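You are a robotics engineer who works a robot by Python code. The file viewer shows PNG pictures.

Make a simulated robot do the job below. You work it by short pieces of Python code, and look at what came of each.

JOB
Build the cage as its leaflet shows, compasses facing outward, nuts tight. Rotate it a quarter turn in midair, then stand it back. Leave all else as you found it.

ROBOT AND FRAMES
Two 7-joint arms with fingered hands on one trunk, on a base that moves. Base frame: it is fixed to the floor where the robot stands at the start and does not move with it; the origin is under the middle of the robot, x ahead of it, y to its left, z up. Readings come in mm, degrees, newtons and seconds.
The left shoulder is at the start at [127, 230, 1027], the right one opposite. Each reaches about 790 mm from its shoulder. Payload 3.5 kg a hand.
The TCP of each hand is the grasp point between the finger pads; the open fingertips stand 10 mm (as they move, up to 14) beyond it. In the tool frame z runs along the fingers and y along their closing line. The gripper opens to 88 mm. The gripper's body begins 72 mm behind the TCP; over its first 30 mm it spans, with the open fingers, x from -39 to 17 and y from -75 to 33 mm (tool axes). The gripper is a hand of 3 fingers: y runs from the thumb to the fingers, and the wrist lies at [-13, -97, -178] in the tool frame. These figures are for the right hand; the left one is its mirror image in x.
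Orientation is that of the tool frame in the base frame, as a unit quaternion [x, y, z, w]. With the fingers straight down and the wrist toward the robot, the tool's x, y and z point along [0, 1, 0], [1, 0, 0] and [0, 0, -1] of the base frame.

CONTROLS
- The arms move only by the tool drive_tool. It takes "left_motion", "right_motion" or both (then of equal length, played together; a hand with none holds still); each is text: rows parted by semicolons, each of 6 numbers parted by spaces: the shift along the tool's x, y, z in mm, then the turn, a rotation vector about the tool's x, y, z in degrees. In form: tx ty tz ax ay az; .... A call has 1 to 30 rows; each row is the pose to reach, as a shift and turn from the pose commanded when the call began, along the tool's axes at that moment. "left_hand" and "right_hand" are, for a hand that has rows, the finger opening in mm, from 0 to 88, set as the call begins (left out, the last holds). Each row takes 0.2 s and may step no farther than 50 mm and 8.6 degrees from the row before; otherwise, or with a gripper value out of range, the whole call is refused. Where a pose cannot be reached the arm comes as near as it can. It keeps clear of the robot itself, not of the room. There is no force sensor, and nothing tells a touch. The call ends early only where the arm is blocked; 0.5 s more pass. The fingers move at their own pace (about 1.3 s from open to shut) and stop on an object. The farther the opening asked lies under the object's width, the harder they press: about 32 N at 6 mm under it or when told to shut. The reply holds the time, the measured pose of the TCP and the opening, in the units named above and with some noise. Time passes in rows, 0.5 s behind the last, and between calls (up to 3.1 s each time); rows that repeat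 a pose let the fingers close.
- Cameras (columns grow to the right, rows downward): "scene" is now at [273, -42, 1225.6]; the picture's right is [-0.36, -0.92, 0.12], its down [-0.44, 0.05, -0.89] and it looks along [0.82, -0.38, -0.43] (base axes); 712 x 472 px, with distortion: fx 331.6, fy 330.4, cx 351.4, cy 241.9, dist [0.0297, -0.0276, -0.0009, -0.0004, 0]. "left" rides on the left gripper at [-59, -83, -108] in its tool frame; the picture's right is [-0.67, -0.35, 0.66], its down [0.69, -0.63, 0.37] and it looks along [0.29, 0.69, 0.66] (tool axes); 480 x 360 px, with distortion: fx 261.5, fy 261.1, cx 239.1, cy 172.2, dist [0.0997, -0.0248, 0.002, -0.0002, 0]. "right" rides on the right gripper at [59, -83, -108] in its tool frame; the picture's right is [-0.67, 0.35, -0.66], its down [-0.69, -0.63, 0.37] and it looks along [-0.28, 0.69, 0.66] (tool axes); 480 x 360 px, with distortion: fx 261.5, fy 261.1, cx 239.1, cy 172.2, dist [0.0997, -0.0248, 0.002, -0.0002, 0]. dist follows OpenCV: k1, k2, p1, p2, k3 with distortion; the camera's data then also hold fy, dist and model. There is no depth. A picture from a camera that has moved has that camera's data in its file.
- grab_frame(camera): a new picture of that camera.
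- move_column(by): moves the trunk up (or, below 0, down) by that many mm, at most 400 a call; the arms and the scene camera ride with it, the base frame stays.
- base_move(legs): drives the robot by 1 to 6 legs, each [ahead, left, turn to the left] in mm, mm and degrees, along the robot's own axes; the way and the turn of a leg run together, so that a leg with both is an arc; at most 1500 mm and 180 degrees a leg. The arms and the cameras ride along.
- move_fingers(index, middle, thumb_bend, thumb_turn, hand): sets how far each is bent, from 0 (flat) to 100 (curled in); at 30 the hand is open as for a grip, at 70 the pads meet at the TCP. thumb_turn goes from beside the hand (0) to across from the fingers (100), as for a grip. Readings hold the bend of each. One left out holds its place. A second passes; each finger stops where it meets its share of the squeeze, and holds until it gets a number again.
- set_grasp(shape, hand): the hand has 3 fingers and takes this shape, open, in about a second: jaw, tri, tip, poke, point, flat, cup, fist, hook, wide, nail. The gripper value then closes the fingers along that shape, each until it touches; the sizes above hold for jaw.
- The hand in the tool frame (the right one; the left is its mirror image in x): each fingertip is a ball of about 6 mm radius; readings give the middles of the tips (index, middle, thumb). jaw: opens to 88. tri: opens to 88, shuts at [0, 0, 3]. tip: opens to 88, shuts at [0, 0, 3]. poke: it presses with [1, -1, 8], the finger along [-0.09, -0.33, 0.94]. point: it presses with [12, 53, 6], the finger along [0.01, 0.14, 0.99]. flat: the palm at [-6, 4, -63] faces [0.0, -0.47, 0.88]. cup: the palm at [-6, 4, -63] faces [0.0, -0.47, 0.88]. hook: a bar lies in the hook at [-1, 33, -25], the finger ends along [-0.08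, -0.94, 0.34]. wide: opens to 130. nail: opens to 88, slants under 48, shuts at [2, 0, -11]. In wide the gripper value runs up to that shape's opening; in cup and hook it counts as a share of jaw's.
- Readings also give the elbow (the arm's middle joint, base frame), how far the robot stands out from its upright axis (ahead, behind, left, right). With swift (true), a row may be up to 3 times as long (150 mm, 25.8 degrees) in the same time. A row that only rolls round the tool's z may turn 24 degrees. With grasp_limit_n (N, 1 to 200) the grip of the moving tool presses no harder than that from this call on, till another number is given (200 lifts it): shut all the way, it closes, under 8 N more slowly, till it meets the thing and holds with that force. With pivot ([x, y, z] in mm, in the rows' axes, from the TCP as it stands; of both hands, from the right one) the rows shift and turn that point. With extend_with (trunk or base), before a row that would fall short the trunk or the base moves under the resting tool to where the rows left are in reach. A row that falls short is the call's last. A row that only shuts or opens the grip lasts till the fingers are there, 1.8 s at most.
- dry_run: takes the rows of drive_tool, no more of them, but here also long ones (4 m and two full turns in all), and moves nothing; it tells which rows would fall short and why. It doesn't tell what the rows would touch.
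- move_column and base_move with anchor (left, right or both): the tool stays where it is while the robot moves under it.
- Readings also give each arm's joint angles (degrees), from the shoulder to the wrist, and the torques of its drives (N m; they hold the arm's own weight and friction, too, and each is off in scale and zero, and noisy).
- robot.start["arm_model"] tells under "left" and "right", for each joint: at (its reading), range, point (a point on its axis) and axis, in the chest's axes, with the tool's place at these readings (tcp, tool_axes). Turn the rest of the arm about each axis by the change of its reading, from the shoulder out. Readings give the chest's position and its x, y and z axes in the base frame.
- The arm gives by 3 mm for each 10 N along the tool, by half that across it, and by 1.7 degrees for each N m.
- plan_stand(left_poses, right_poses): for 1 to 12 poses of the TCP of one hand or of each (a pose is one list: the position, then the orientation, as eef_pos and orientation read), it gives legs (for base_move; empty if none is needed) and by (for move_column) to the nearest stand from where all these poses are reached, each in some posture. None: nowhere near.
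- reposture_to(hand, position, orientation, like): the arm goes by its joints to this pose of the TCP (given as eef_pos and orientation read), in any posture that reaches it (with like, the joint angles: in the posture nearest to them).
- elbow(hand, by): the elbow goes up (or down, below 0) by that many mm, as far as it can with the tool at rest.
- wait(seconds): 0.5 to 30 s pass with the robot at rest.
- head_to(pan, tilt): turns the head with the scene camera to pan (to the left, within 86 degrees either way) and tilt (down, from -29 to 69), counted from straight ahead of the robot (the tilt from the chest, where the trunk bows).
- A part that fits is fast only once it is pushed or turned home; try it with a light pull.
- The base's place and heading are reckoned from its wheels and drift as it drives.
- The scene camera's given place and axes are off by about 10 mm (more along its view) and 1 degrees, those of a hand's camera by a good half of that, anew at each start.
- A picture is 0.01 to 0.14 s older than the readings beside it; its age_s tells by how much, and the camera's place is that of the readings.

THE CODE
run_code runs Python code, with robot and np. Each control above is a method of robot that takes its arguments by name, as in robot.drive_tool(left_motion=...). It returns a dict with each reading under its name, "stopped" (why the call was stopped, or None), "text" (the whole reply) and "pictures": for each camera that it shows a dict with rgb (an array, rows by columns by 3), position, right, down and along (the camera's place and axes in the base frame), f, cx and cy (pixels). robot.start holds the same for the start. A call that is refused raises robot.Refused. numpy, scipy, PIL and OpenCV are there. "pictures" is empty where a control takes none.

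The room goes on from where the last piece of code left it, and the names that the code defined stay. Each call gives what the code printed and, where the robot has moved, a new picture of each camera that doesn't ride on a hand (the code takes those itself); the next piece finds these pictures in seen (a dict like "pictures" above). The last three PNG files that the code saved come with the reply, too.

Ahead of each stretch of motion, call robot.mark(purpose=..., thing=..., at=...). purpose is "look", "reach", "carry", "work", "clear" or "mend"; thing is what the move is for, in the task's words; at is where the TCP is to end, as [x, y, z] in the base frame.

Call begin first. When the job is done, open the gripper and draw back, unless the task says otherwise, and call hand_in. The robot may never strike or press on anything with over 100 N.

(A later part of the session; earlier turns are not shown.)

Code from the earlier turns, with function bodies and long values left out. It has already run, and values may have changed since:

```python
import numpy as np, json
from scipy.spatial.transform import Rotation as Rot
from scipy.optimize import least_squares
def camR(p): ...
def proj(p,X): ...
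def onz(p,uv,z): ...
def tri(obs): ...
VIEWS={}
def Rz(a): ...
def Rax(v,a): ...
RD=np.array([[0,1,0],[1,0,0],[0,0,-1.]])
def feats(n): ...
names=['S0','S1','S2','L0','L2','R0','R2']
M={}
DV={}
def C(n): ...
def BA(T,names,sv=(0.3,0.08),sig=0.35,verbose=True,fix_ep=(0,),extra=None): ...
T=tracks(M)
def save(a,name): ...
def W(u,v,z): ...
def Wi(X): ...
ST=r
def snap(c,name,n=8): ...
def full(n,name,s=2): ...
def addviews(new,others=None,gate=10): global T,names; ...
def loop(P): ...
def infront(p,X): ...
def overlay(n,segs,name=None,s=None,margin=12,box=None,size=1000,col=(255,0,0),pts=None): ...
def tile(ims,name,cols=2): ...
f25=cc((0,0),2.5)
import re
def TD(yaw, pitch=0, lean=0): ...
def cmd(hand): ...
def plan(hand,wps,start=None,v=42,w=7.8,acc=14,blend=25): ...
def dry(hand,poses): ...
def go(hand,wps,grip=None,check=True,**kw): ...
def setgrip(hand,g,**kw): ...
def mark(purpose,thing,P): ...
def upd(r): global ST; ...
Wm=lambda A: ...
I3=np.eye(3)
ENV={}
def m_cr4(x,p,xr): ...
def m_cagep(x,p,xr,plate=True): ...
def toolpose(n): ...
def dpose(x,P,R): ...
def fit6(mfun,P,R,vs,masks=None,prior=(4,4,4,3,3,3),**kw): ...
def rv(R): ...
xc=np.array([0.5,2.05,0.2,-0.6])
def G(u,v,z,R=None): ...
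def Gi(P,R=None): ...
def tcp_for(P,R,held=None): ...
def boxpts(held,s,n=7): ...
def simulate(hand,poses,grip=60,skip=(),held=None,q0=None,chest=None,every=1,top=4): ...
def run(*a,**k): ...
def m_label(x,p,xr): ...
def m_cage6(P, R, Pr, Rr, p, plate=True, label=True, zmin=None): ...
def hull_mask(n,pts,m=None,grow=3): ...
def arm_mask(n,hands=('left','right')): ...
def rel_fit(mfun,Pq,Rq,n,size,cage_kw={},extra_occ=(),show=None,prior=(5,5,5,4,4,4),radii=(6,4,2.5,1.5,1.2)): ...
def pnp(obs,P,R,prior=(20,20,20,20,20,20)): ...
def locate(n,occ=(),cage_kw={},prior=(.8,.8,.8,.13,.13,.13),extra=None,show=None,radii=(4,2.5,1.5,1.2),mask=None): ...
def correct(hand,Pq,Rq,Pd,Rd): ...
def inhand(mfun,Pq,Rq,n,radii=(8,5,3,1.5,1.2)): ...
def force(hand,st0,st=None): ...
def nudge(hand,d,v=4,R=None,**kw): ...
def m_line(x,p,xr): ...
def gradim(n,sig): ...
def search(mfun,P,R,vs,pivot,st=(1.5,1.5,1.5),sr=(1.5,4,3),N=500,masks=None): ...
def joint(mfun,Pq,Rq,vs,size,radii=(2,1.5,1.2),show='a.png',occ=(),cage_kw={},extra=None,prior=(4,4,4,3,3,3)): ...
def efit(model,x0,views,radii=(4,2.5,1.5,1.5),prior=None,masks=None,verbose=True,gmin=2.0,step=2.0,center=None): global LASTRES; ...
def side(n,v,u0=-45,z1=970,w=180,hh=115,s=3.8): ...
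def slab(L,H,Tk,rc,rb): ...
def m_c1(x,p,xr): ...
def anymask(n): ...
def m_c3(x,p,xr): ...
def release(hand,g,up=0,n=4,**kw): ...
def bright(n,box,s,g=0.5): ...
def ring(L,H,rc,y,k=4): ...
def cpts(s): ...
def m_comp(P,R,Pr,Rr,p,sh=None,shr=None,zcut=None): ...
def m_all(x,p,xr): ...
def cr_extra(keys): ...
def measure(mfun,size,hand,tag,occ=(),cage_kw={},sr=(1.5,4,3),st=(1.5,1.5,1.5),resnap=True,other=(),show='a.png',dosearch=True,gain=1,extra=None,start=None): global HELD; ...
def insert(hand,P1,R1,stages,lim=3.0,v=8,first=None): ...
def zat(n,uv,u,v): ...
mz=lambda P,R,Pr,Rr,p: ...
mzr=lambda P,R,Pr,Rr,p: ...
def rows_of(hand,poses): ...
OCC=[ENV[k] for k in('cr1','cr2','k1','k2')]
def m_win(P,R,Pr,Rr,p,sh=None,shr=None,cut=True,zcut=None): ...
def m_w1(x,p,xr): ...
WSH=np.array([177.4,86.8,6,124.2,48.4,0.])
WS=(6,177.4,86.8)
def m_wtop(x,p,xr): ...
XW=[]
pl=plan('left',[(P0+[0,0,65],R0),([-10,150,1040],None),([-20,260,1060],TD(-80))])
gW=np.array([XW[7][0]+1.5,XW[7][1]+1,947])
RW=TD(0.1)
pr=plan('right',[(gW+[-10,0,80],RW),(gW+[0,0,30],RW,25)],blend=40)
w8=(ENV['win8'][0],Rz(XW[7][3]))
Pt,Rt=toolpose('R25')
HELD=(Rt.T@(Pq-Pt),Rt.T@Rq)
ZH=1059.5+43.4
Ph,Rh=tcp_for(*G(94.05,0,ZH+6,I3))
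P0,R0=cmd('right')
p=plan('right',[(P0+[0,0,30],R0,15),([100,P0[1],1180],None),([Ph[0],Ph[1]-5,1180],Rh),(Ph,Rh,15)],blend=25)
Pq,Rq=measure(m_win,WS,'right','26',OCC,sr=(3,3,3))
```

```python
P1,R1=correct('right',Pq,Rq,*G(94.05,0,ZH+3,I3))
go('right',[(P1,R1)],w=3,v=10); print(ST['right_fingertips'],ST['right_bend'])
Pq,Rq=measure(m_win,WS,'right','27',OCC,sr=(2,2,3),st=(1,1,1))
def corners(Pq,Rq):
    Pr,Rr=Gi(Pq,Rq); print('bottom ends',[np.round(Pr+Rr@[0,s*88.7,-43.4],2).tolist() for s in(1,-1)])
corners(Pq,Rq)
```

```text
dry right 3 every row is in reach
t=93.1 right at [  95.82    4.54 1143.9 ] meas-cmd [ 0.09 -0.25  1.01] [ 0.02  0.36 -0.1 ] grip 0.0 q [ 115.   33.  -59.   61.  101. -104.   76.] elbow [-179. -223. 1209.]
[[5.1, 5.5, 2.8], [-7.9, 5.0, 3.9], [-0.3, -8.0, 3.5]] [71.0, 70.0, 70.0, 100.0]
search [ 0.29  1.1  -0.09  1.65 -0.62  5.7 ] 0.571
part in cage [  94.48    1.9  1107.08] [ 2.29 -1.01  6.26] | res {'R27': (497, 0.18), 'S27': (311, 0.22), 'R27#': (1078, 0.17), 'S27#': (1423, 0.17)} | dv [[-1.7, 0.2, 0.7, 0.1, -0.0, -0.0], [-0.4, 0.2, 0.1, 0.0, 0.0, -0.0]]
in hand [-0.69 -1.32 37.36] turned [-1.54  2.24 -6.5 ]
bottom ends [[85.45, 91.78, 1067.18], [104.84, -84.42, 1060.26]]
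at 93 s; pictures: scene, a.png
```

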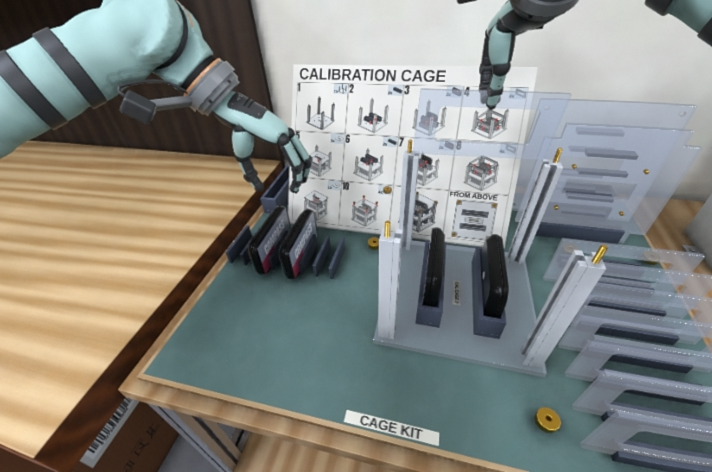

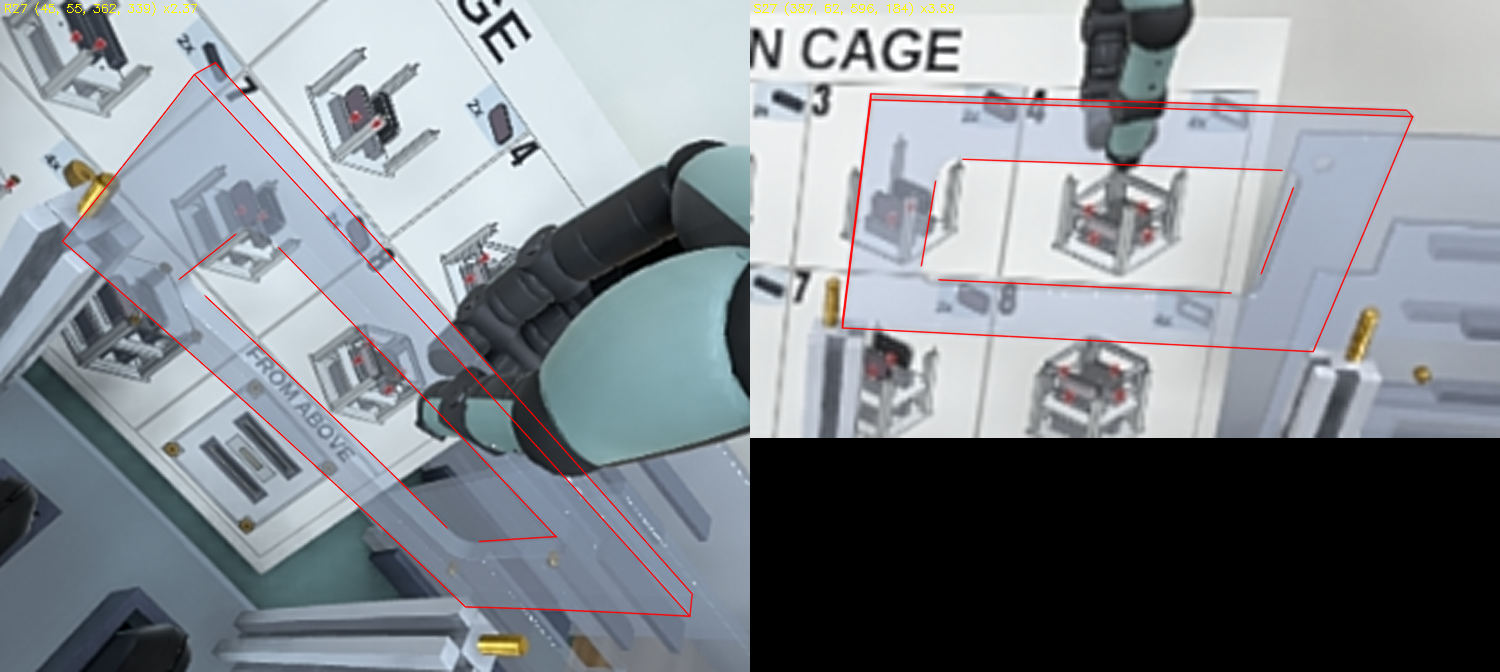

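```python
P1,R1=correct('right',Pq,Rq,*G(94.05,0,ZH+3.5,I3))
go('right',[(P1,R1)],w=1.0,v=5.4); print(ST['right_fingertips'],ST['right_bend'])
Pq,Rq=measure(m_win,WS,'right','28',OCC,sr=(2,2,4),st=(1,1,1)); corners(Pq,Rq)
```

```text
dry right 7 every row is in reach
t=95.0 right at [  94.85    4.85 1141.5 ] meas-cmd [-1.22  0.63 -0.64] [-0.2   0.14  0.02] grip 0.0 q [ 117.   30.  -62.   57.  102. -108.   82.] elbow [-183. -209. 1216.]
[[4.9, 6.4, 3.2], [-10.6, 1.8, 3.1], [0.9, -8.2, 3.7]] [70.0, 71.0, 70.0, 100.0]
search [ 0.55  0.44  1.1   1.4  -0.41  0.19] 0.451
part in cage [  95.39    1.57 1108.25] [ 0.69 -0.98 -0.6 ] | res {'R28': (298, 0.35), 'S28': (176, 0.33), 'R28#': (819, 0.19), 'S28#': (1448, 0.17)} | dv [[-0.9, 0.3, -0.4, -0.0, -0.1, -0.0], [-0.4, 0.2, 0.2, 0.0, 0.0, -0.0]]
in hand [-0.28  0.42 35.54] turned [-0.94  0.95  0.76]
bottom ends [[97.06, 90.78, 1065.94], [95.21, -86.6, 1063.79]]
at 95 s; pictures: scene, a.png
```

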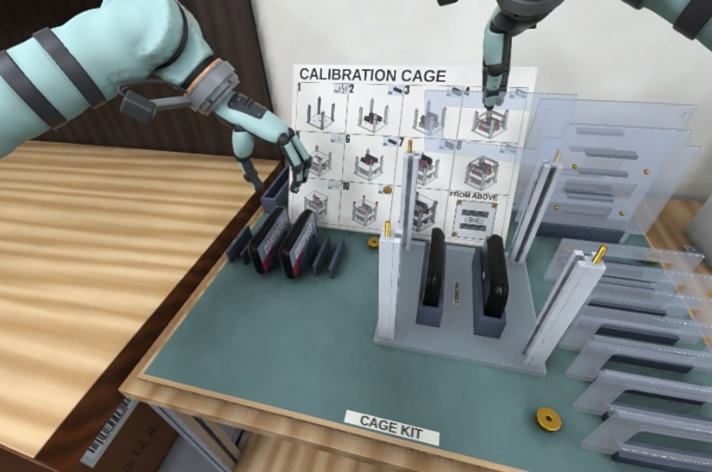

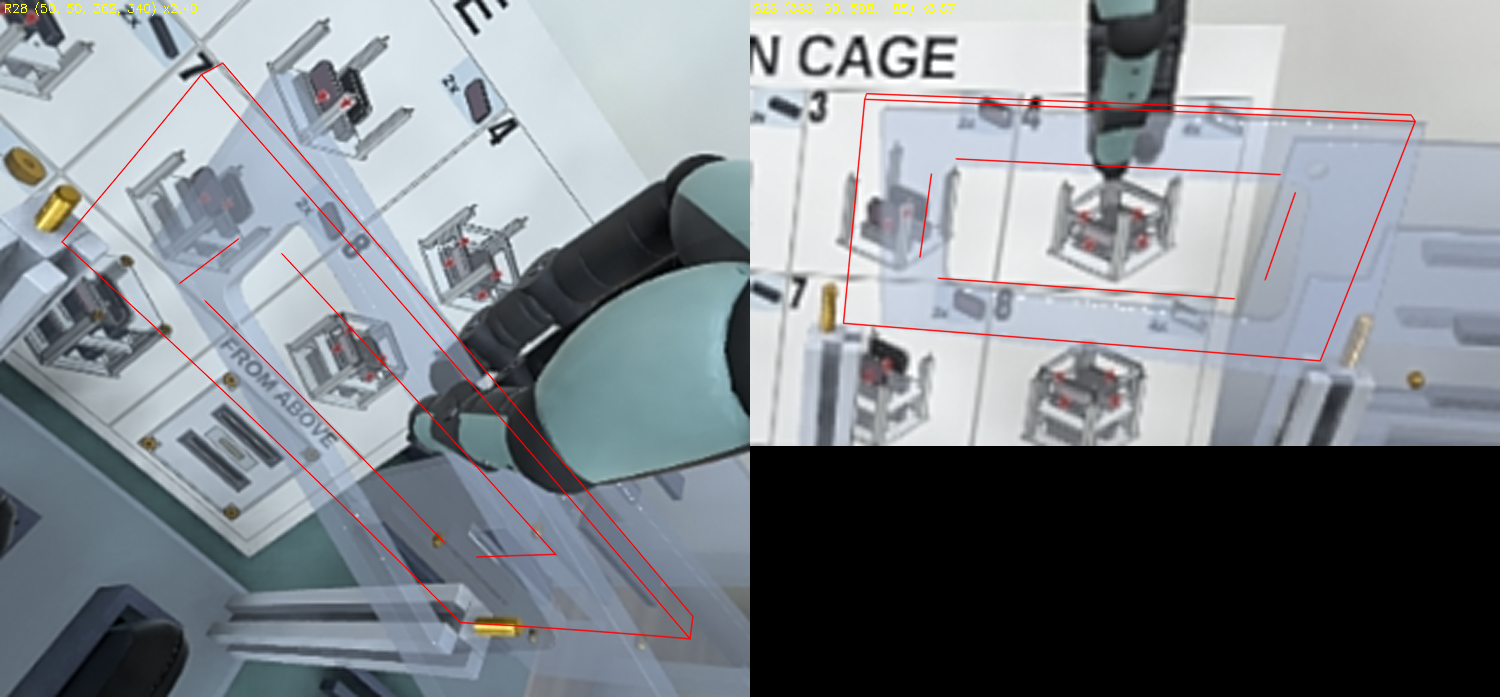

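```python
Pt,Rt=toolpose('R28'); d=Rz(-16)
Pq,Rq=measure(m_win,WS,'right','28',OCC,sr=(2,3,4),st=(1.5,1.5,1),resnap=False,start=(d@(Pq-Pt)+Pt,d@Rq)); corners(Pq,Rq)
tile([overlay(n,[],box=(195,140,300,275),s=3.5) for n in('R25','R26','R27','R28')],'b.png',4)
```

```text
search [-0.04 -0.58 -1.14 -5.68  2.17 -2.41] 0.564
part in cage [  92.95   -2.61 1106.01] [ -5.55   0.46 -18.92] | res {'R28': (480, 0.17), 'S28': (316, 0.18), 'R28#': (798, 0.19), 'S28#': (1443, 0.16)} | dv [[-1.0, 0.4, -0.4, -0.0, -0.1, -0.0], [-0.4, 0.2, 0.2, 0.0, 0.0, -0.0]]
in hand [-4.27 -2.07 37.93] turned [ 2.57 -6.05 18.26]
bottom ends [[120.59, 76.83, 1054.28], [63.24, -90.17, 1071.35]]
at 95 s; pictures: a.png, b.png
```

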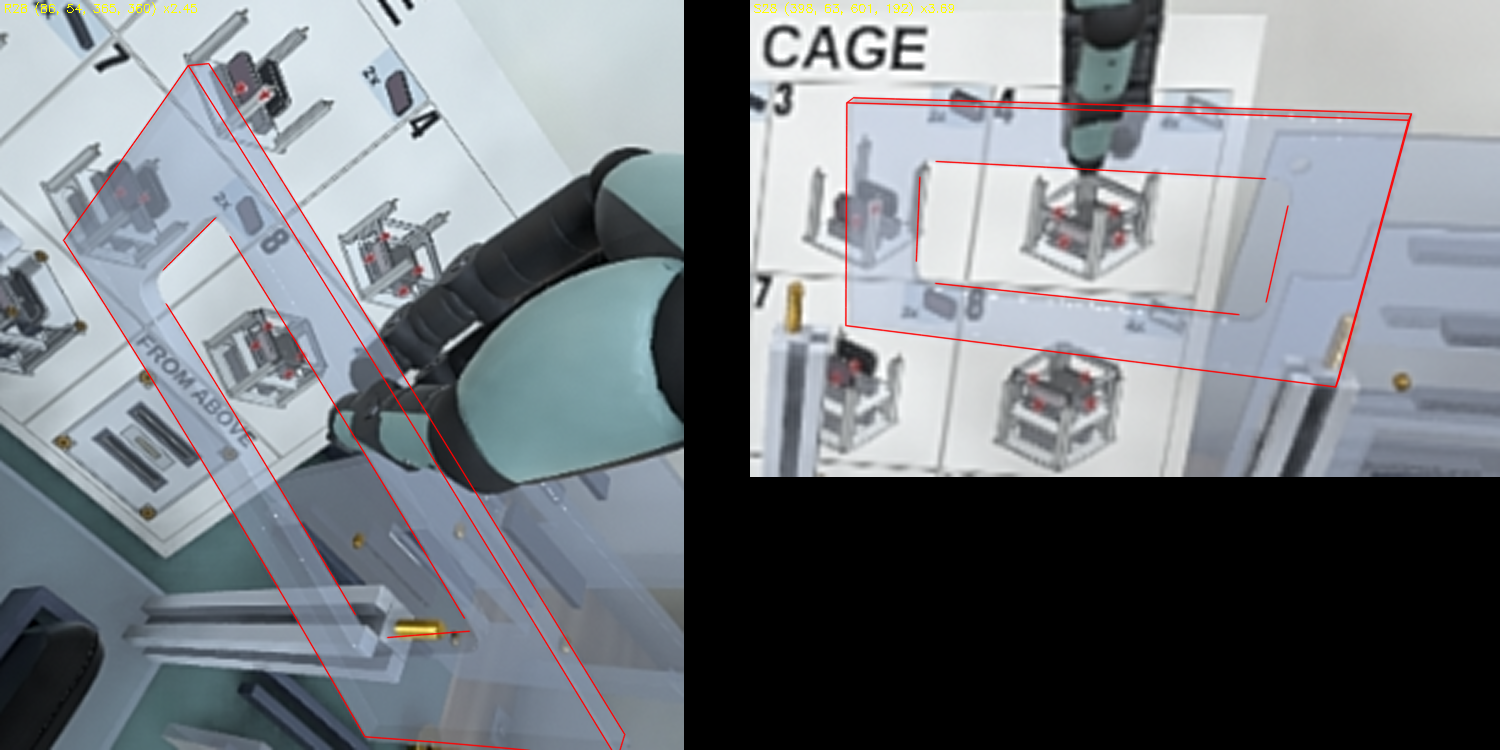

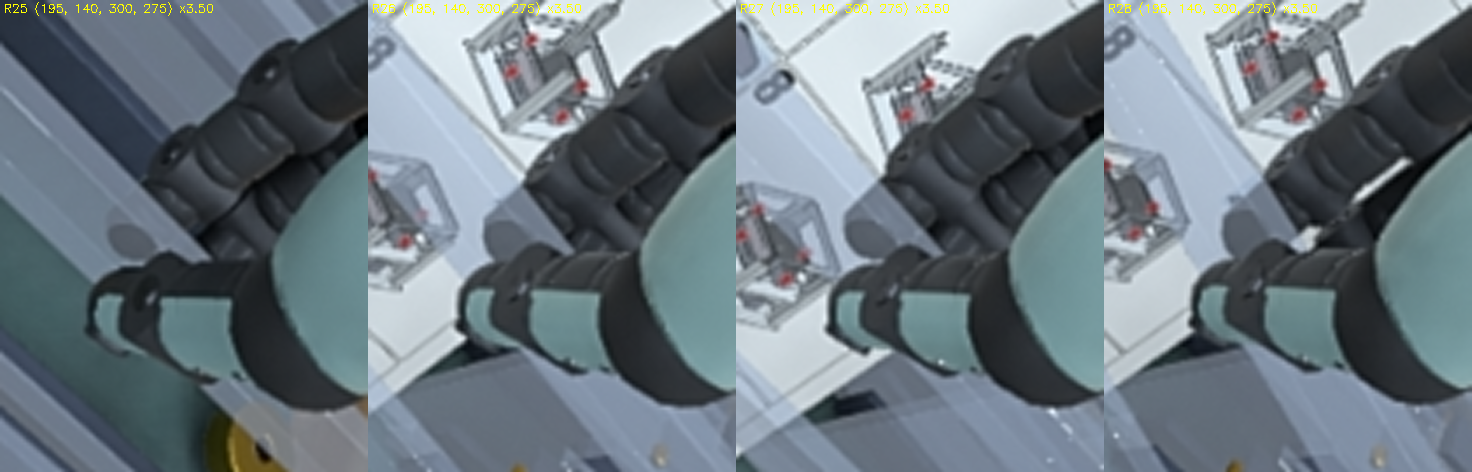

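```python
mark('mend','window 1',cmd('right')[0]+[0,0,22])
nudge('right',[0,0,22],v=10); print(ST['right_fingertips'],ST['right_bend'])
r=upd(robot.move_fingers(index=70.5,middle=69.5,thumb_bend=70,hand='right')); print([l for l in r['text'].split('\n') if l.split(':')[0] not in robot.start]); print(ST['right_fingertips'],ST['right_bend'],ST['right_gripper_width'],ST['right_shape'])
def yawscan(mfun,hand,tag,rng_=np.arange(-24,25,8)):
    n=hand[0].upper()+tag; snap(hand,n); snap('scene','S'+tag); Pt,Rt=toolpose(n)
    f=ST[hand+'_fingertips']; y=np.degrees(np.arctan2(f[0][1]-f[1][1],abs(f[0][0]-f[1][0])))*(1 if hand=='right' else -1)
    print('finger line',round(y,1)); R=Rt@Rz(y)@H0[1]; return Pt+Rt@Rz(y)@H0[0],R
H0=(np.array([-2,-2,37.3]),RD.T@I3)
Pq,Rq=measure(m_win,WS,'right','29',OCC,sr=(3,3,4),st=(1.5,1.5,1),resnap=False,start=yawscan(m_win,'right','29')); corners(Pq,Rq)
```

```text
t=96.1 right at [  95.05    3.12 1164.2 ] meas-cmd [-1.03 -1.1   0.06] [-0.2   0.14  0.02] grip 0.0 q [ 120.   29.  -61.   53.  103. -110.   80.] elbow [-184. -196. 1228.]
[[6.0, 5.0, 3.2], [-10.0, 5.7, 3.0], [-1.0, -8.4, 3.4]] [70.0, 70.0, 70.0, 100.0]
[]
[[5.2, 10.1, 3.6], [-10.0, 5.7, 3.0], [-0.2, -7.2, 2.4]] [65.0, 70.0, 69.0, 100.0] 2.4 fingers
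finger line 16.1
search [ 2.12 -0.4   0.34 -4.44  6.25 -0.4 ] 0.602
part in cage [  91.12   -4.34 1128.9 ] [ -7.48   5.98 -14.87] | res {'R29': (543, 0.19), 'S29': (297, 0.32), 'R29#': (807, 0.19), 'S29#': (1448, 0.17)} | dv [[-0.6, -0.7, 0.2, 0.1, 0.0, 0.0], [-0.4, 0.1, 0.3, 0.0, 0.0, -0.0]]
in hand [-4.9  -4.12 36.78] turned [ 5.8  -0.86 -3.98]
bottom ends [[107.99, 75.65, 1073.51], [63.87, -94.32, 1098.69]]
at 97 s; pictures: scene, a.png
```

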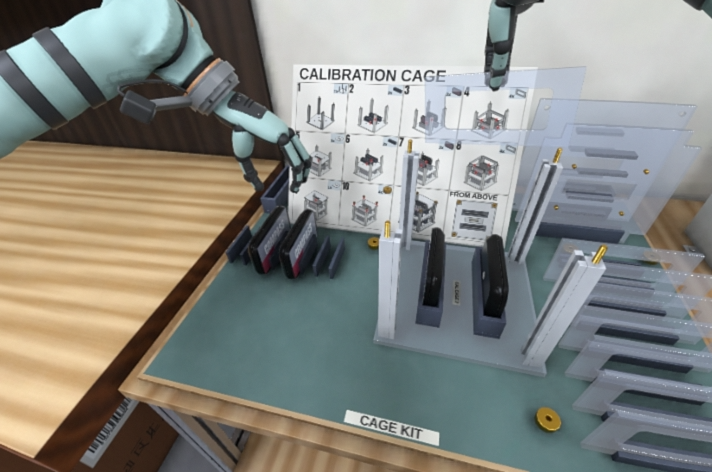

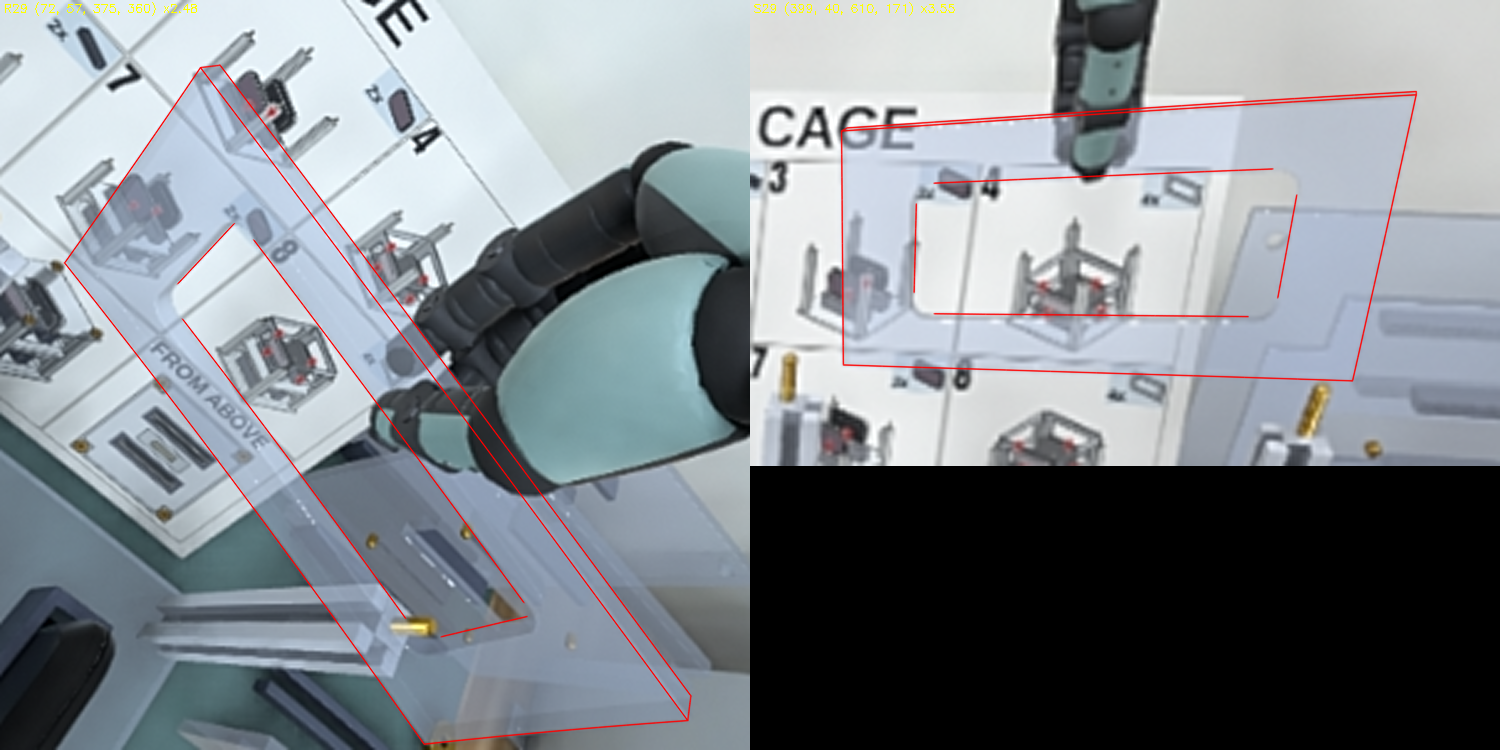

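```python
P1,R1=correct('right',Pq,Rq,*G(94.05,0,ZH+5,I3))
p=plan('right',[(P1+[0,0,8],R1),(P1,R1)],w=3,v=16); simulate('right',p+[(P1-[0,0,d],R1) for d in(50,100,150,188)],8,skip=('table','base'))
mark('carry','window 1',P1); run(right=p); print(ST['right_fingertips'],ST['right_bend'])
Pq,Rq=measure(m_win,WS,'right','30',OCC,sr=(3,3,4),st=(1.5,1.5,1)); corners(Pq,Rq)
```

```text
sim 11 rows, ik err 0.0 q [ 89.  38. -61.  83.  74. -76.  72.] elbow [-174. -287. 1082.] [(17, 'fore', 'studFR', 10), (22, 'fore', 'postFR', 10), (23, 'thumb1', 'k1', 10), (28, 'thumb1', 'k2', 10)]
t=98.8 right at [  93.16    3.34 1145.1 ] meas-cmd [-0.97 -0.97  1.21] [-0.07 -0.14  0.16] grip 2.3 q [110.  39. -56.  71.  98. -92.  69.] elbow [-176. -265. 1191.]
[[5.2, 10.1, 3.6], [-10.0, 5.7, 3.0], [-0.2, -7.2, 2.4]] [65.0, 70.0, 69.0, 100.0]
search [ 0.82  0.59 -0.6  -0.66  0.74 -1.22] 0.61
part in cage [  93.01   -0.23 1108.15] [-0.7   0.3  -0.82] | res {'R30': (490, 0.33), 'S30': (284, 0.42), 'R30#': (777, 0.1), 'S30#': (1435, 0.18)} | dv [[-2.0, 0.6, -0.2, 0.0, -0.0, -0.0], [-0.3, 0.2, 0.2, 0.0, 0.0, -0.0]]
in hand [-5.07 -4.3  36.45] turned [ 0.63 -0.8   0.93]
bottom ends [[94.05, 87.93, 1063.67], [91.51, -89.44, 1065.84]]
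at 99 s; pictures: scene, a.png
```

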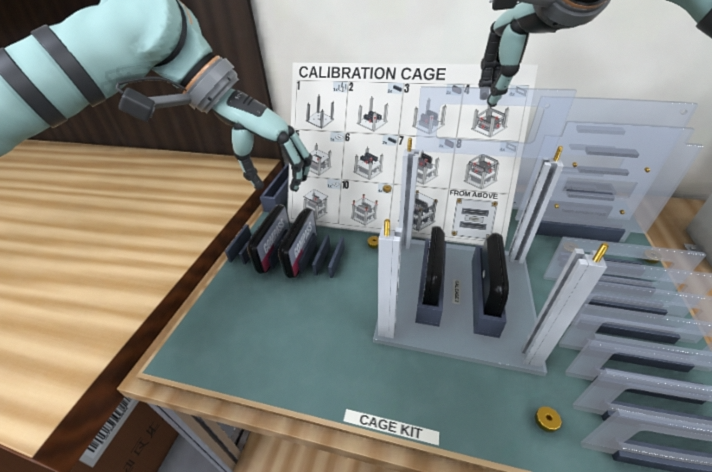

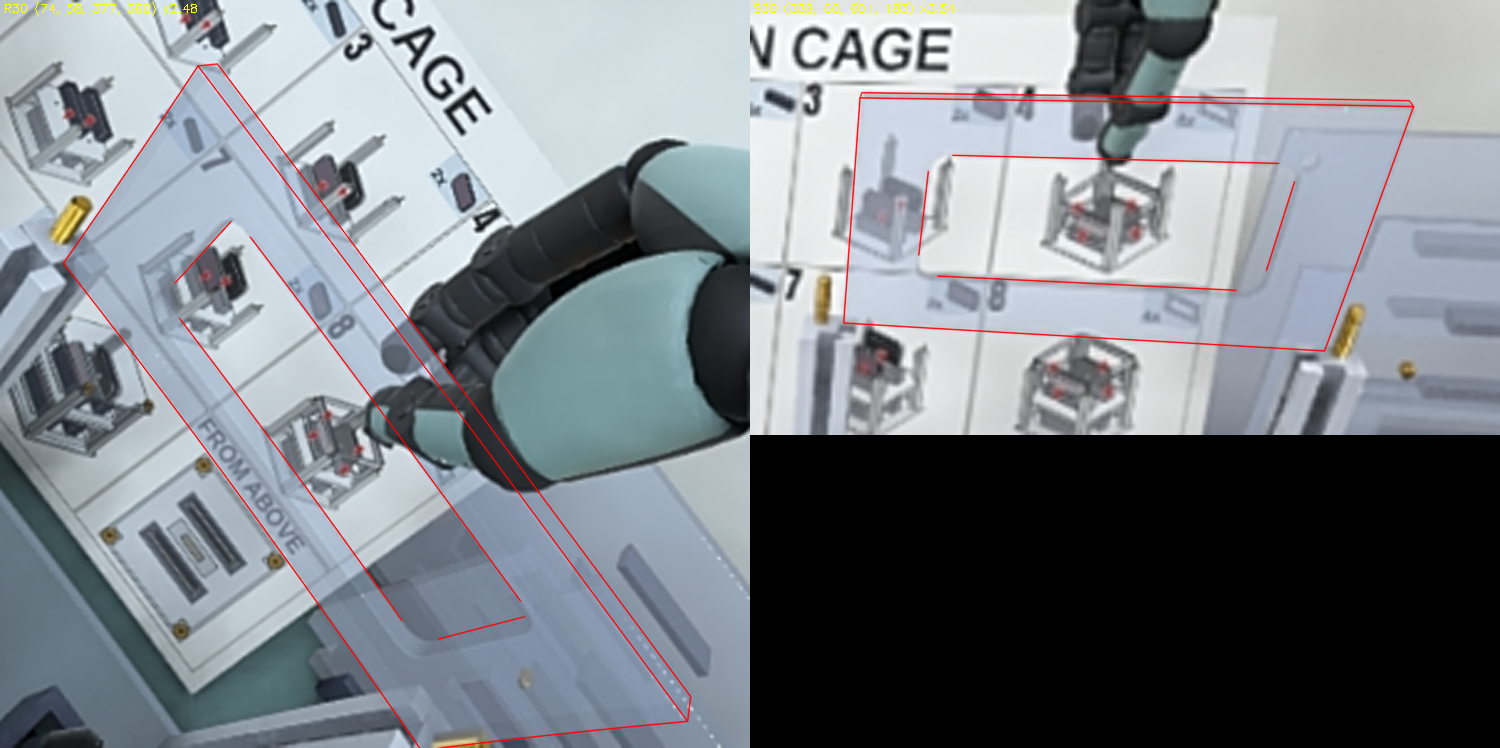

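```python
DVsave=dict(DV)
keep=['S0','S1','S2','L0','L2','R0','R2','S3','L3','R3','S4','L4']
addviews(['R24','R26','R27','R30','L24','S26'],others=['S3','R3','L3','S4','R2','R24','R26','R27','R30','L24'],gate=6)
Mfull=M
def static_track(t):
    X_,_=tri([(C(n),uv) for n,uv in t]); u,v,z=Wi(X_)
    return not(abs(u)<80 and abs(v)<70 and z>879 and z<1100) and not(v>190 and u<110 and u>-230 and z<960 and any(int(re.sub(r'\D','',n))>4 for n,_ in t))
T=[t for t in T if static_track(t)]
print({k:len(v) for k,v in M.items() if k[1] in('R30','R26','L24') and len(v)>15})
X,e=BA(T,names,sv=(0.6,0.12))
```

```text
{('S3', 'R26'): 136, ('R3', 'R26'): 56, ('L3', 'R26'): 134, ('S4', 'R26'): 166, ('R2', 'R26'): 40, ('R27', 'R26'): 531, ('R30', 'R26'): 332, ('S3', 'R30'): 181, ('R3', 'R30'): 57, ('L3', 'R30'): 186, ('S4', 'R30'): 216, ('R2', 'R30'): 53, ('R26', 'R30'): 309, ('R27', 'R30'): 429, ('L24', 'R30'): 88, ('S3', 'L24'): 42, ('L3', 'L24'): 33, ('S4', 'L24'): 47, ('R27', 'L24'): 37, ('R30', 'L24'): 113}
tracks 2700 median err 0.2181391453000599 inl 0.837222870478413
scene [-9.48  8.38  2.87 -0.08 -0.66 -0.44] +- [0.64 1.32 0.97 0.07 0.09 0.1 ]
left [ 2.54  1.26 -7.64 -0.76  0.06  0.28] +- [1.15 0.81 1.   0.09 0.08 0.1 ]
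right [-3.11  0.48 -5.75 -0.38 -0.37 -0.75] +- [1.05 0.93 1.06 0.09 0.08 0.09]
S0 [-0.19 -0.05 -0.1  -0.02  0.04 -0.  ] | S1 [-0.4  -0.3   0.1   0.    0.03  0.04] | S2 [ 0.31  0.43 -0.36  0.02 -0.02  0.  ] | L0 [-0.13 -0.2   0.17 -0.01 -0.07  0.03] | L2 [ 0.29  0.15  0.27 -0.01  0.05 -0.  ] | R0 [0.07 0.4  0.06 0.09 0.01 0.  ] | R2 [ 0.36 -0.22  0.04 -0.07 -0.02 -0.06] | S3 [ 0.3   0.13  0.16 -0.01 -0.04 -0.02] | L3 [ 0.4   0.07 -0.17  0.01  0.1  -0.06] | R3 [-0.05 -0.38 -0.67  0.02 -0.05  0.04] | S4 [ 0.34 -0.1   0.2  -0.   -0.05 -0.01] | L4 [-0.18  0.25 -0.11 -0.07 -0.08  0.01] | R24 [-0.09 -0.3   0.12 -0.03  0.14  0.04] | R26 [ 0.8   0.19 -0.12 -0.04  0.09 -0.02] | R27 [-0.67 -0.05  0.83 -0.01 -0.07 -0.03] | R30 [-0.52  0.38 -0.33  0.01 -0.12 -0.03] | L24 [-0.32 -0.24 -0.28  0.02  0.01  0.04] | S26 [-0.46 -0.01  0.03  0.01  0.01 -0.02] | {1: array([-1.63,  3.08,  0.12])}
at 99 s; pictures: none, as the robot has not moved
```

```python
def buildmap(T,X,e):
    global MAPX,MAPD
    k=0; Xs=[];Ds=[]
    for t,x in zip(T,X):
        er=np.linalg.norm(e[k:k+len(t)],axis=1); k+=len(t)
        d=np.array([(x-C(n)['position']) for n,_ in t]); d/=np.linalg.norm(d,axis=1)[:,None]
        if er.max()>0.7 or np.degrees(np.arccos(np.clip(d@d.T,-1,1).min()))<14: continue
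        for n,uv in t:
            kp,ds=feats(n); i=np.abs(kp-uv).sum(1).argmin(); Xs.append(x);Ds.append(ds[i])
    MAPX,MAPD=np.array(Xs),np.array(Ds); print('map',len(np.unique(MAPX,axis=0)))
buildmap(T,X,e)
def mapmatch(n,gate=5):
    kp,ds=feats(n); p=C(n); ok=infront(p,MAPX); idx=np.where(ok)[0]; uv=proj(p,MAPX[idx]); out={}
    from scipy.spatial import cKDTree
    for j,c in enumerate(cKDTree(uv).query_ball_point(kp,gate)):
        if c:
            d=np.linalg.norm(MAPD[idx[c]]-ds[j],axis=1); i=idx[c[d.argmin()]]; key=tuple(MAPX[i])
            if d.min()<0.36 and (key not in out or d.min()<out[key][0]): out[key]=(d.min(),kp[j])
    return np.array(list(out)).reshape(-1,3),np.array([v[1] for v in out.values()]).reshape(-1,2)
_efit_src=True
def with_more(more):
    global least_squares
    from scipy.optimize import least_squares as ls
    if more is None: least_squares=ls
    else: least_squares=lambda f,x,**k:ls(lambda y:np.r_[f(y),more(y)],x,**k)
DVP=np.array([.8,.8,.8,.13,.13,.13])/3
def locate(n,occ=(),cage_kw={},extra=None,show=None,radii=(3,2,1.5,1.2),mask=None,gate=5,prior=None):
    DV[n]=np.zeros(6); m=arm_mask(n) if mask is None else mask
    for o in occ: m=hull_mask(n,Wm(boxpts((o[0],o[1]),o[2])),m)
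    p0=C(n); Pc,Rc=p0['position'],camR(p0); MX,MU=mapmatch(n,gate); VIEWS[n]['mm']=(MX,MU)
    S=np.array(m_cage6(*G(0,0,877.1,I3),*G(0,0,877.1,I3),p0,**cage_kw)+(extra(p0) if extra else []))
    tf=lambda A,x:((A-(Pc+Rc@x[:3]))@(Rc@Rot.from_rotvec(np.radians(x[3:])).as_matrix()))@Rc.T+Pc
    with_more((lambda x:(proj(p0,tf(MX,x))-MU).ravel()) if len(MX) else None)
    try: x=efit(lambda x,p,xr:tf(S,x),np.zeros(6),[n],radii=radii,prior=DVP if prior is None else prior,masks={n:m},verbose=False)
    finally: with_more(None)
    DV[n]=x; print('locate',n,x,'map pts',len(MX),np.median(np.abs(proj(C(n),MX)-MU)) if len(MX) else '',LASTRES)
    if show: overlay(n,S,show)
def joint(mfun,Pq,Rq,vs,size,radii=(2,1.5,1.2),show='a.png',occ=(),cage_kw={},extra=None,prior=(4,4,4,3,3,3)):
    import io,contextlib
    masks={}; base={}; S={}; cam={}
    for n in vs:
        oc=[(Pq,Rq,size)]+list(occ) if size is not None else list(occ)
        with contextlib.redirect_stdout(io.StringIO()): locate(n,oc,cage_kw,extra=extra)
        masks[n]=arm_mask(n); m=masks[n]
        for o in oc: m=hull_mask(n,Wm(boxpts((o[0],o[1]),o[2])),m)
        VIEWS[n+'#']=dict(VIEWS[n],alias=True); masks[n+'#']=m
    dv0={n:DV[n].copy() for n in vs}
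    for n in vs:
        p=cam[n]=C(n); base[n]=(p['position'],camR(p)); S[n]=np.array(m_cage6(*G(0,0,877.1,I3),*G(0,0,877.1,I3),p,**cage_kw)+(extra(p) if extra else []))
    def tf(A,x,n):
        k=6+6*vs.index(n); d=x[k:k+6]-dv0[n]; Pc,Rc=base[n]
        return ((A-(Pc+Rc@d[:3]))@(Rc@Rot.from_rotvec(np.radians(d[3:])).as_matrix()))@Rc.T+Pc
    def model(x,p,xr):
        n=p['name']; return tf(S[n] if p.get('alias') else np.array(mfun(*dpose(x,Pq,Rq),*dpose(xr,Pq,Rq),p)),x,n)
    x0=np.r_[np.zeros(6),np.concatenate([dv0[n] for n in vs])]
    with_more(lambda x:np.concatenate([np.zeros(0)]+[(proj(cam[n],tf(VIEWS[n]['mm'][0],x,n))-VIEWS[n]['mm'][1]).ravel() for n in vs if len(VIEWS[n]['mm'][0])]))
    try: x=efit(model,x0,vs+[n+'#' for n in vs],radii=radii,prior=np.r_[prior,np.tile(DVP,len(vs))],masks=masks,verbose=False,center=np.zeros(len(x0)))
    finally: with_more(None)
    for i,n in enumerate(vs): DV[n]=x[6+6*i:12+6*i]; VIEWS.pop(n+'#')
    Pq,Rq=dpose(x,Pq,Rq); Pr,Rr=Gi(Pq,Rq); print('part in cage',Pr,rv(Rr),'| res',{k:v[1] for k,v in LASTRES.items()},'map',[len(VIEWS[n]['mm'][0]) for n in vs],'| dv',[np.round(DV[n],1).tolist() for n in vs])
    if show: tile([overlay(n,mfun(Pq,Rq,Pq,Rq,C(n)),size=750 if len(vs)<3 else 520,margin=25) for n in vs],show,len(vs))
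    return Pq,Rq
vs=['S3','L3','R3','S4','R2','L2','S26','R27','R26']
xc=efit(m_cagep,xc,vs,radii=(2,1.5,1.2),masks={n:anymask(n) for n in vs})
Pq,Rq=measure(m_win,WS,'right','30',OCC,resnap=False,start=(Pq,Rq),dosearch=False); corners(Pq,Rq)
sh=efit(lambda x,p,xr:m_win(*dpose(x,Pq,Rq),*dpose(xr,Pq,Rq),p,x[6:],xr[6:]),np.r_[np.zeros(6),WSH],['R30','S30'],radii=(1.5,1.2),prior=[2]*6+[1,1,.3,1,1,1],masks={n:arm_mask(n) for n in('R30','S30')})
```

```text
map 802
fit [0.36 2.35 0.13 1.23] +- [0.02 0.01 0.01 0.05] {'S3': (1260, 0.17), 'L3': (1068, 0.2), 'R3': (761, 0.17), 'S4': (1472, 0.17), 'R2': (843, 0.17), 'L2': (955, 0.08), 'S26': (1447, 0.17), 'R27': (1113, 0.18), 'R26': (831, 0.2)}
part in cage [  93.04   -0.15 1107.62] [-0.41  0.   -0.89] | res {'R30': 0.19, 'S30': 0.21, 'R30#': 0.08, 'S30#': 0.17} map [234, 319] | dv [[-0.7, 0.1, -0.4, -0.0, -0.1, -0.0], [-0.4, -0.0, 0.0, 0.0, 0.0, -0.0]]
in hand [-4.39 -4.27 36.29] turned [-0.45  0.17  0.13]
bottom ends [[94.41, 88.22, 1063.59], [91.66, -89.15, 1064.85]]
fit [ -0.24   0.07   0.18  -0.02   0.48  -0.14 177.6   86.61   5.43 123.81  46.99   0.28] +- [0.11 0.1  0.11 0.08 0.14 0.1  0.21 0.22 0.11 0.21 0.22 0.1 ] {'R30': (503, 0.21), 'S30': (284, 0.28)}
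at 99 s; pictures: a.png
```

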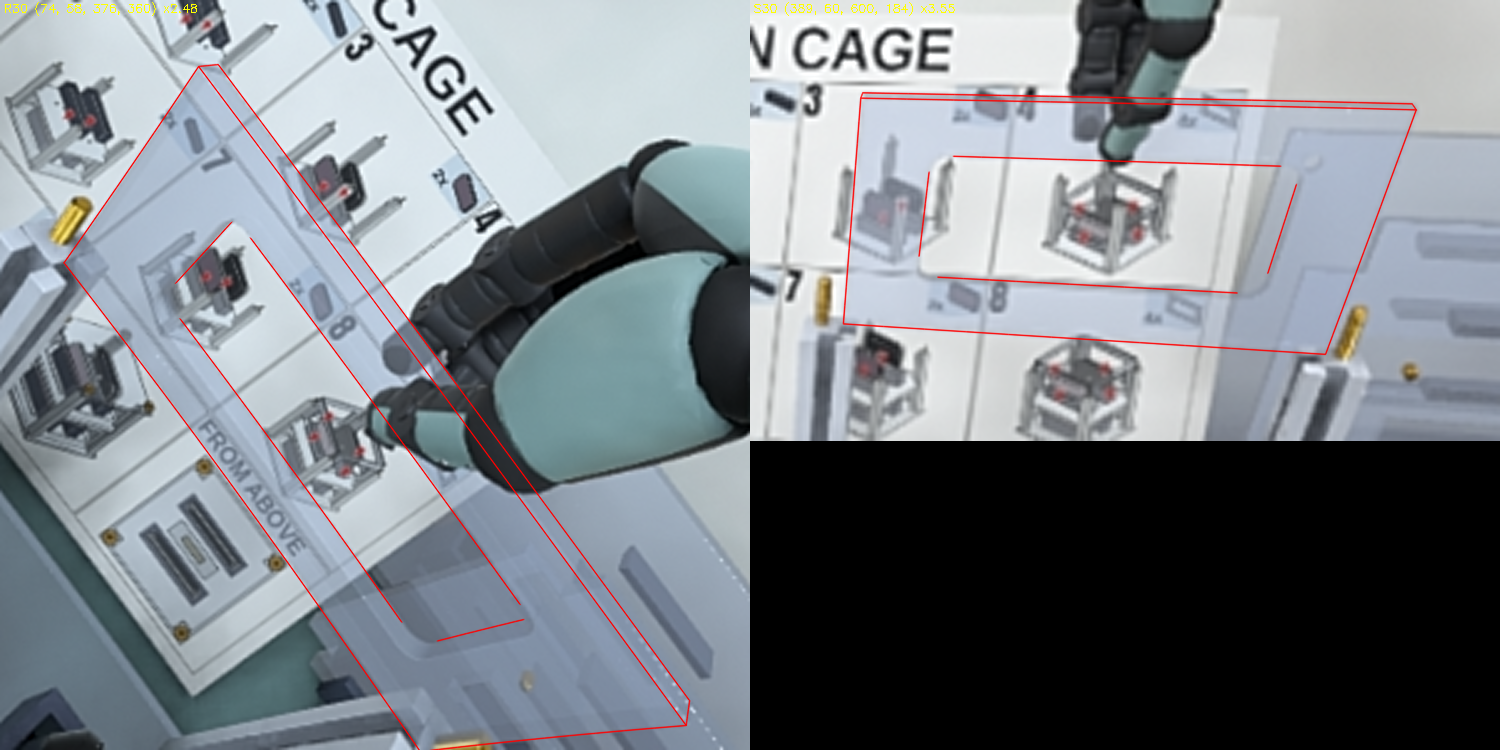

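```python
WSH=np.array([177.6,86.7,5.8,124,47.6,0.])
for k in list(ENV):
    if k[:3] in('win','com','crC') or k in('deck','lid','table','base','cr1','cr2','k1','k2'): ENV[k]=(ENV[k][0]+[0,0,1.5],)+ENV[k][1:]
OCC=[ENV[k] for k in('cr1','cr2','k1','k2')]
P1,R1=correct('right',Pq,Rq,*G(94.05,0,ZH+1.5,I3))
go('right',[(P1,R1)],w=1.0,v=5.4,check=False)
Pq,Rq=measure(m_win,WS,'right','31',OCC,sr=(1,1,1.5),st=(.7,.7,.7)); corners(Pq,Rq)
```

```text
t=99.5 right at [  93.95    2.58 1140.4 ] meas-cmd [-0.84 -1.72 -0.29] [-0.05  0.2  -0.12] grip 2.3 q [110.  39. -56.  71.  98. -92.  68.] elbow [-178. -263. 1187.]
search [0.05 0.04 0.22 0.18 0.   0.01] 0.622
part in cage [  94.83   -0.6  1104.21] [ 0.01  0.38 -0.29] | res {'R31': 0.2, 'S31': 0.21, 'R31#': 0.07, 'S31#': 0.17} map [216, 320] | dv [[-0.5, -0.1, 0.3, 0.1, -0.0, -0.1], [-0.5, -0.1, -0.0, -0.0, 0.0, -0.0]]
in hand [-4.49 -4.21 35.86] turned [ 0.19 -0.   -0.08]
bottom ends [[94.98, 88.11, 1060.83], [94.09, -89.29, 1060.8]]
at 99 s; pictures: scene, a.png
```

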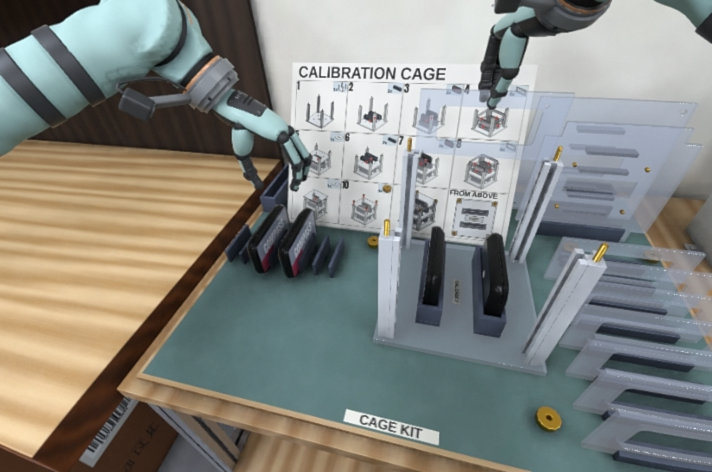

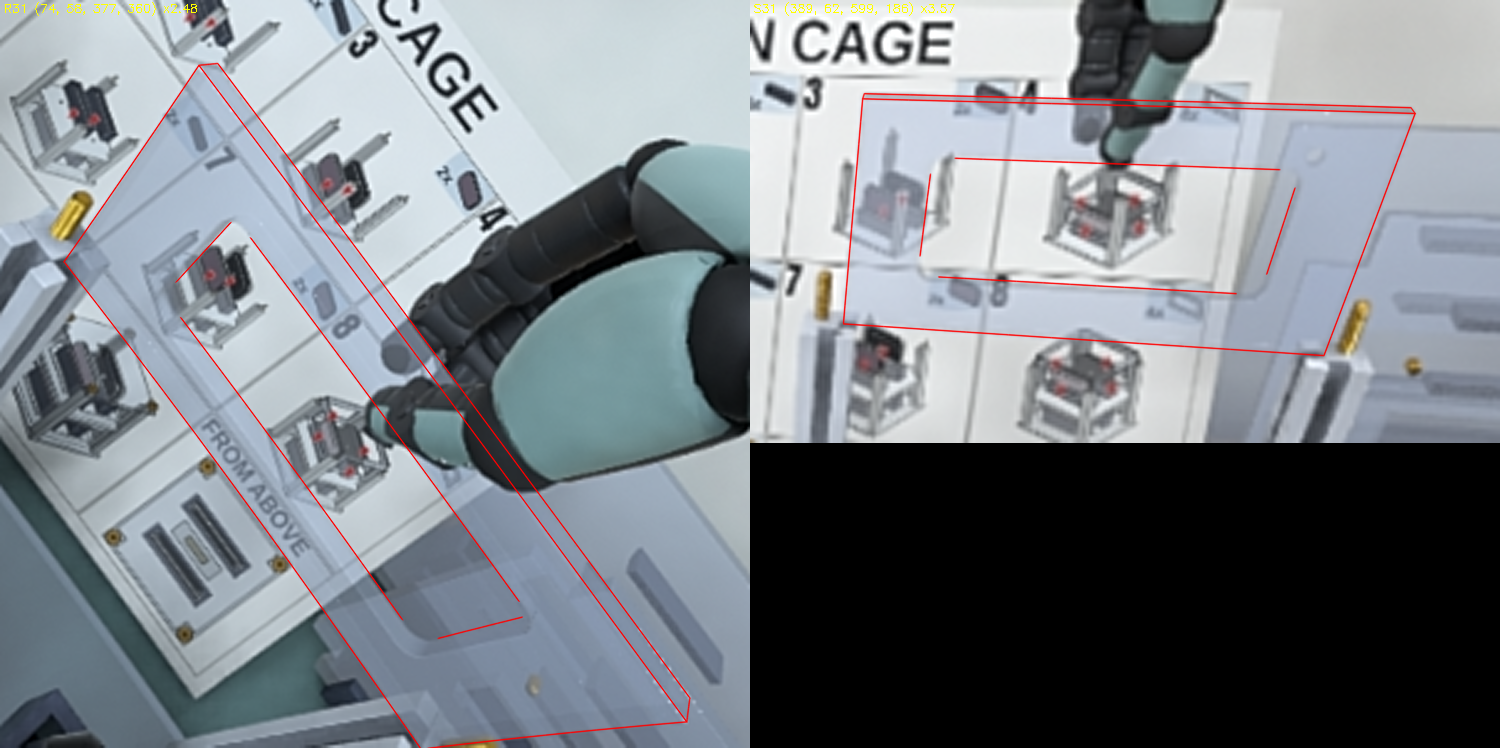

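```python
P1,R1=correct('right',Pq,Rq,*G(94.05,0,ZH+1.0,I3)); st0=ST
mark('work','window 1',P1-[0,0,184])
go('right',[(P1,R1,3,0),(P1-[0,0,6],R1,3)],w=1.0,v=5.4,check=False); print(force('right',st0))
Pq,Rq=measure(m_win,WS,'right','32',OCC,sr=(2,2,1.5),st=(.7,.7,1)); corners(Pq,Rq)
```

```text
t=100.5 right at [  92.29    3.88 1134.8 ] meas-cmd [-1.48 -1.01  0.43] [-0.03  0.24 -0.01] grip 2.3 q [108.  40. -56.  72.  97. -91.  68.] elbow [-178. -268. 1185.]
[-1.56 -1.37  0.82]
search [ 0.02 -0.26 -0.05  0.21  0.19 -0.01] 0.614
part in cage [  94.78    1.11 1097.9 ] [0.05 0.28 0.06] | res {'R32': 0.28, 'S32': 0.2, 'R32#': 0.08, 'S32#': 0.17} map [198, 315] | dv [[0.3, 0.9, -0.5, -0.0, -0.0, -0.0], [-0.6, -0.1, 0.0, -0.0, 0.0, -0.0]]
in hand [-4.35 -4.08 36.13] turned [0.24 0.11 0.18]
bottom ends [[94.48, 89.85, 1054.58], [94.65, -87.55, 1054.42]]
at 100 s; pictures: scene, a.png
```

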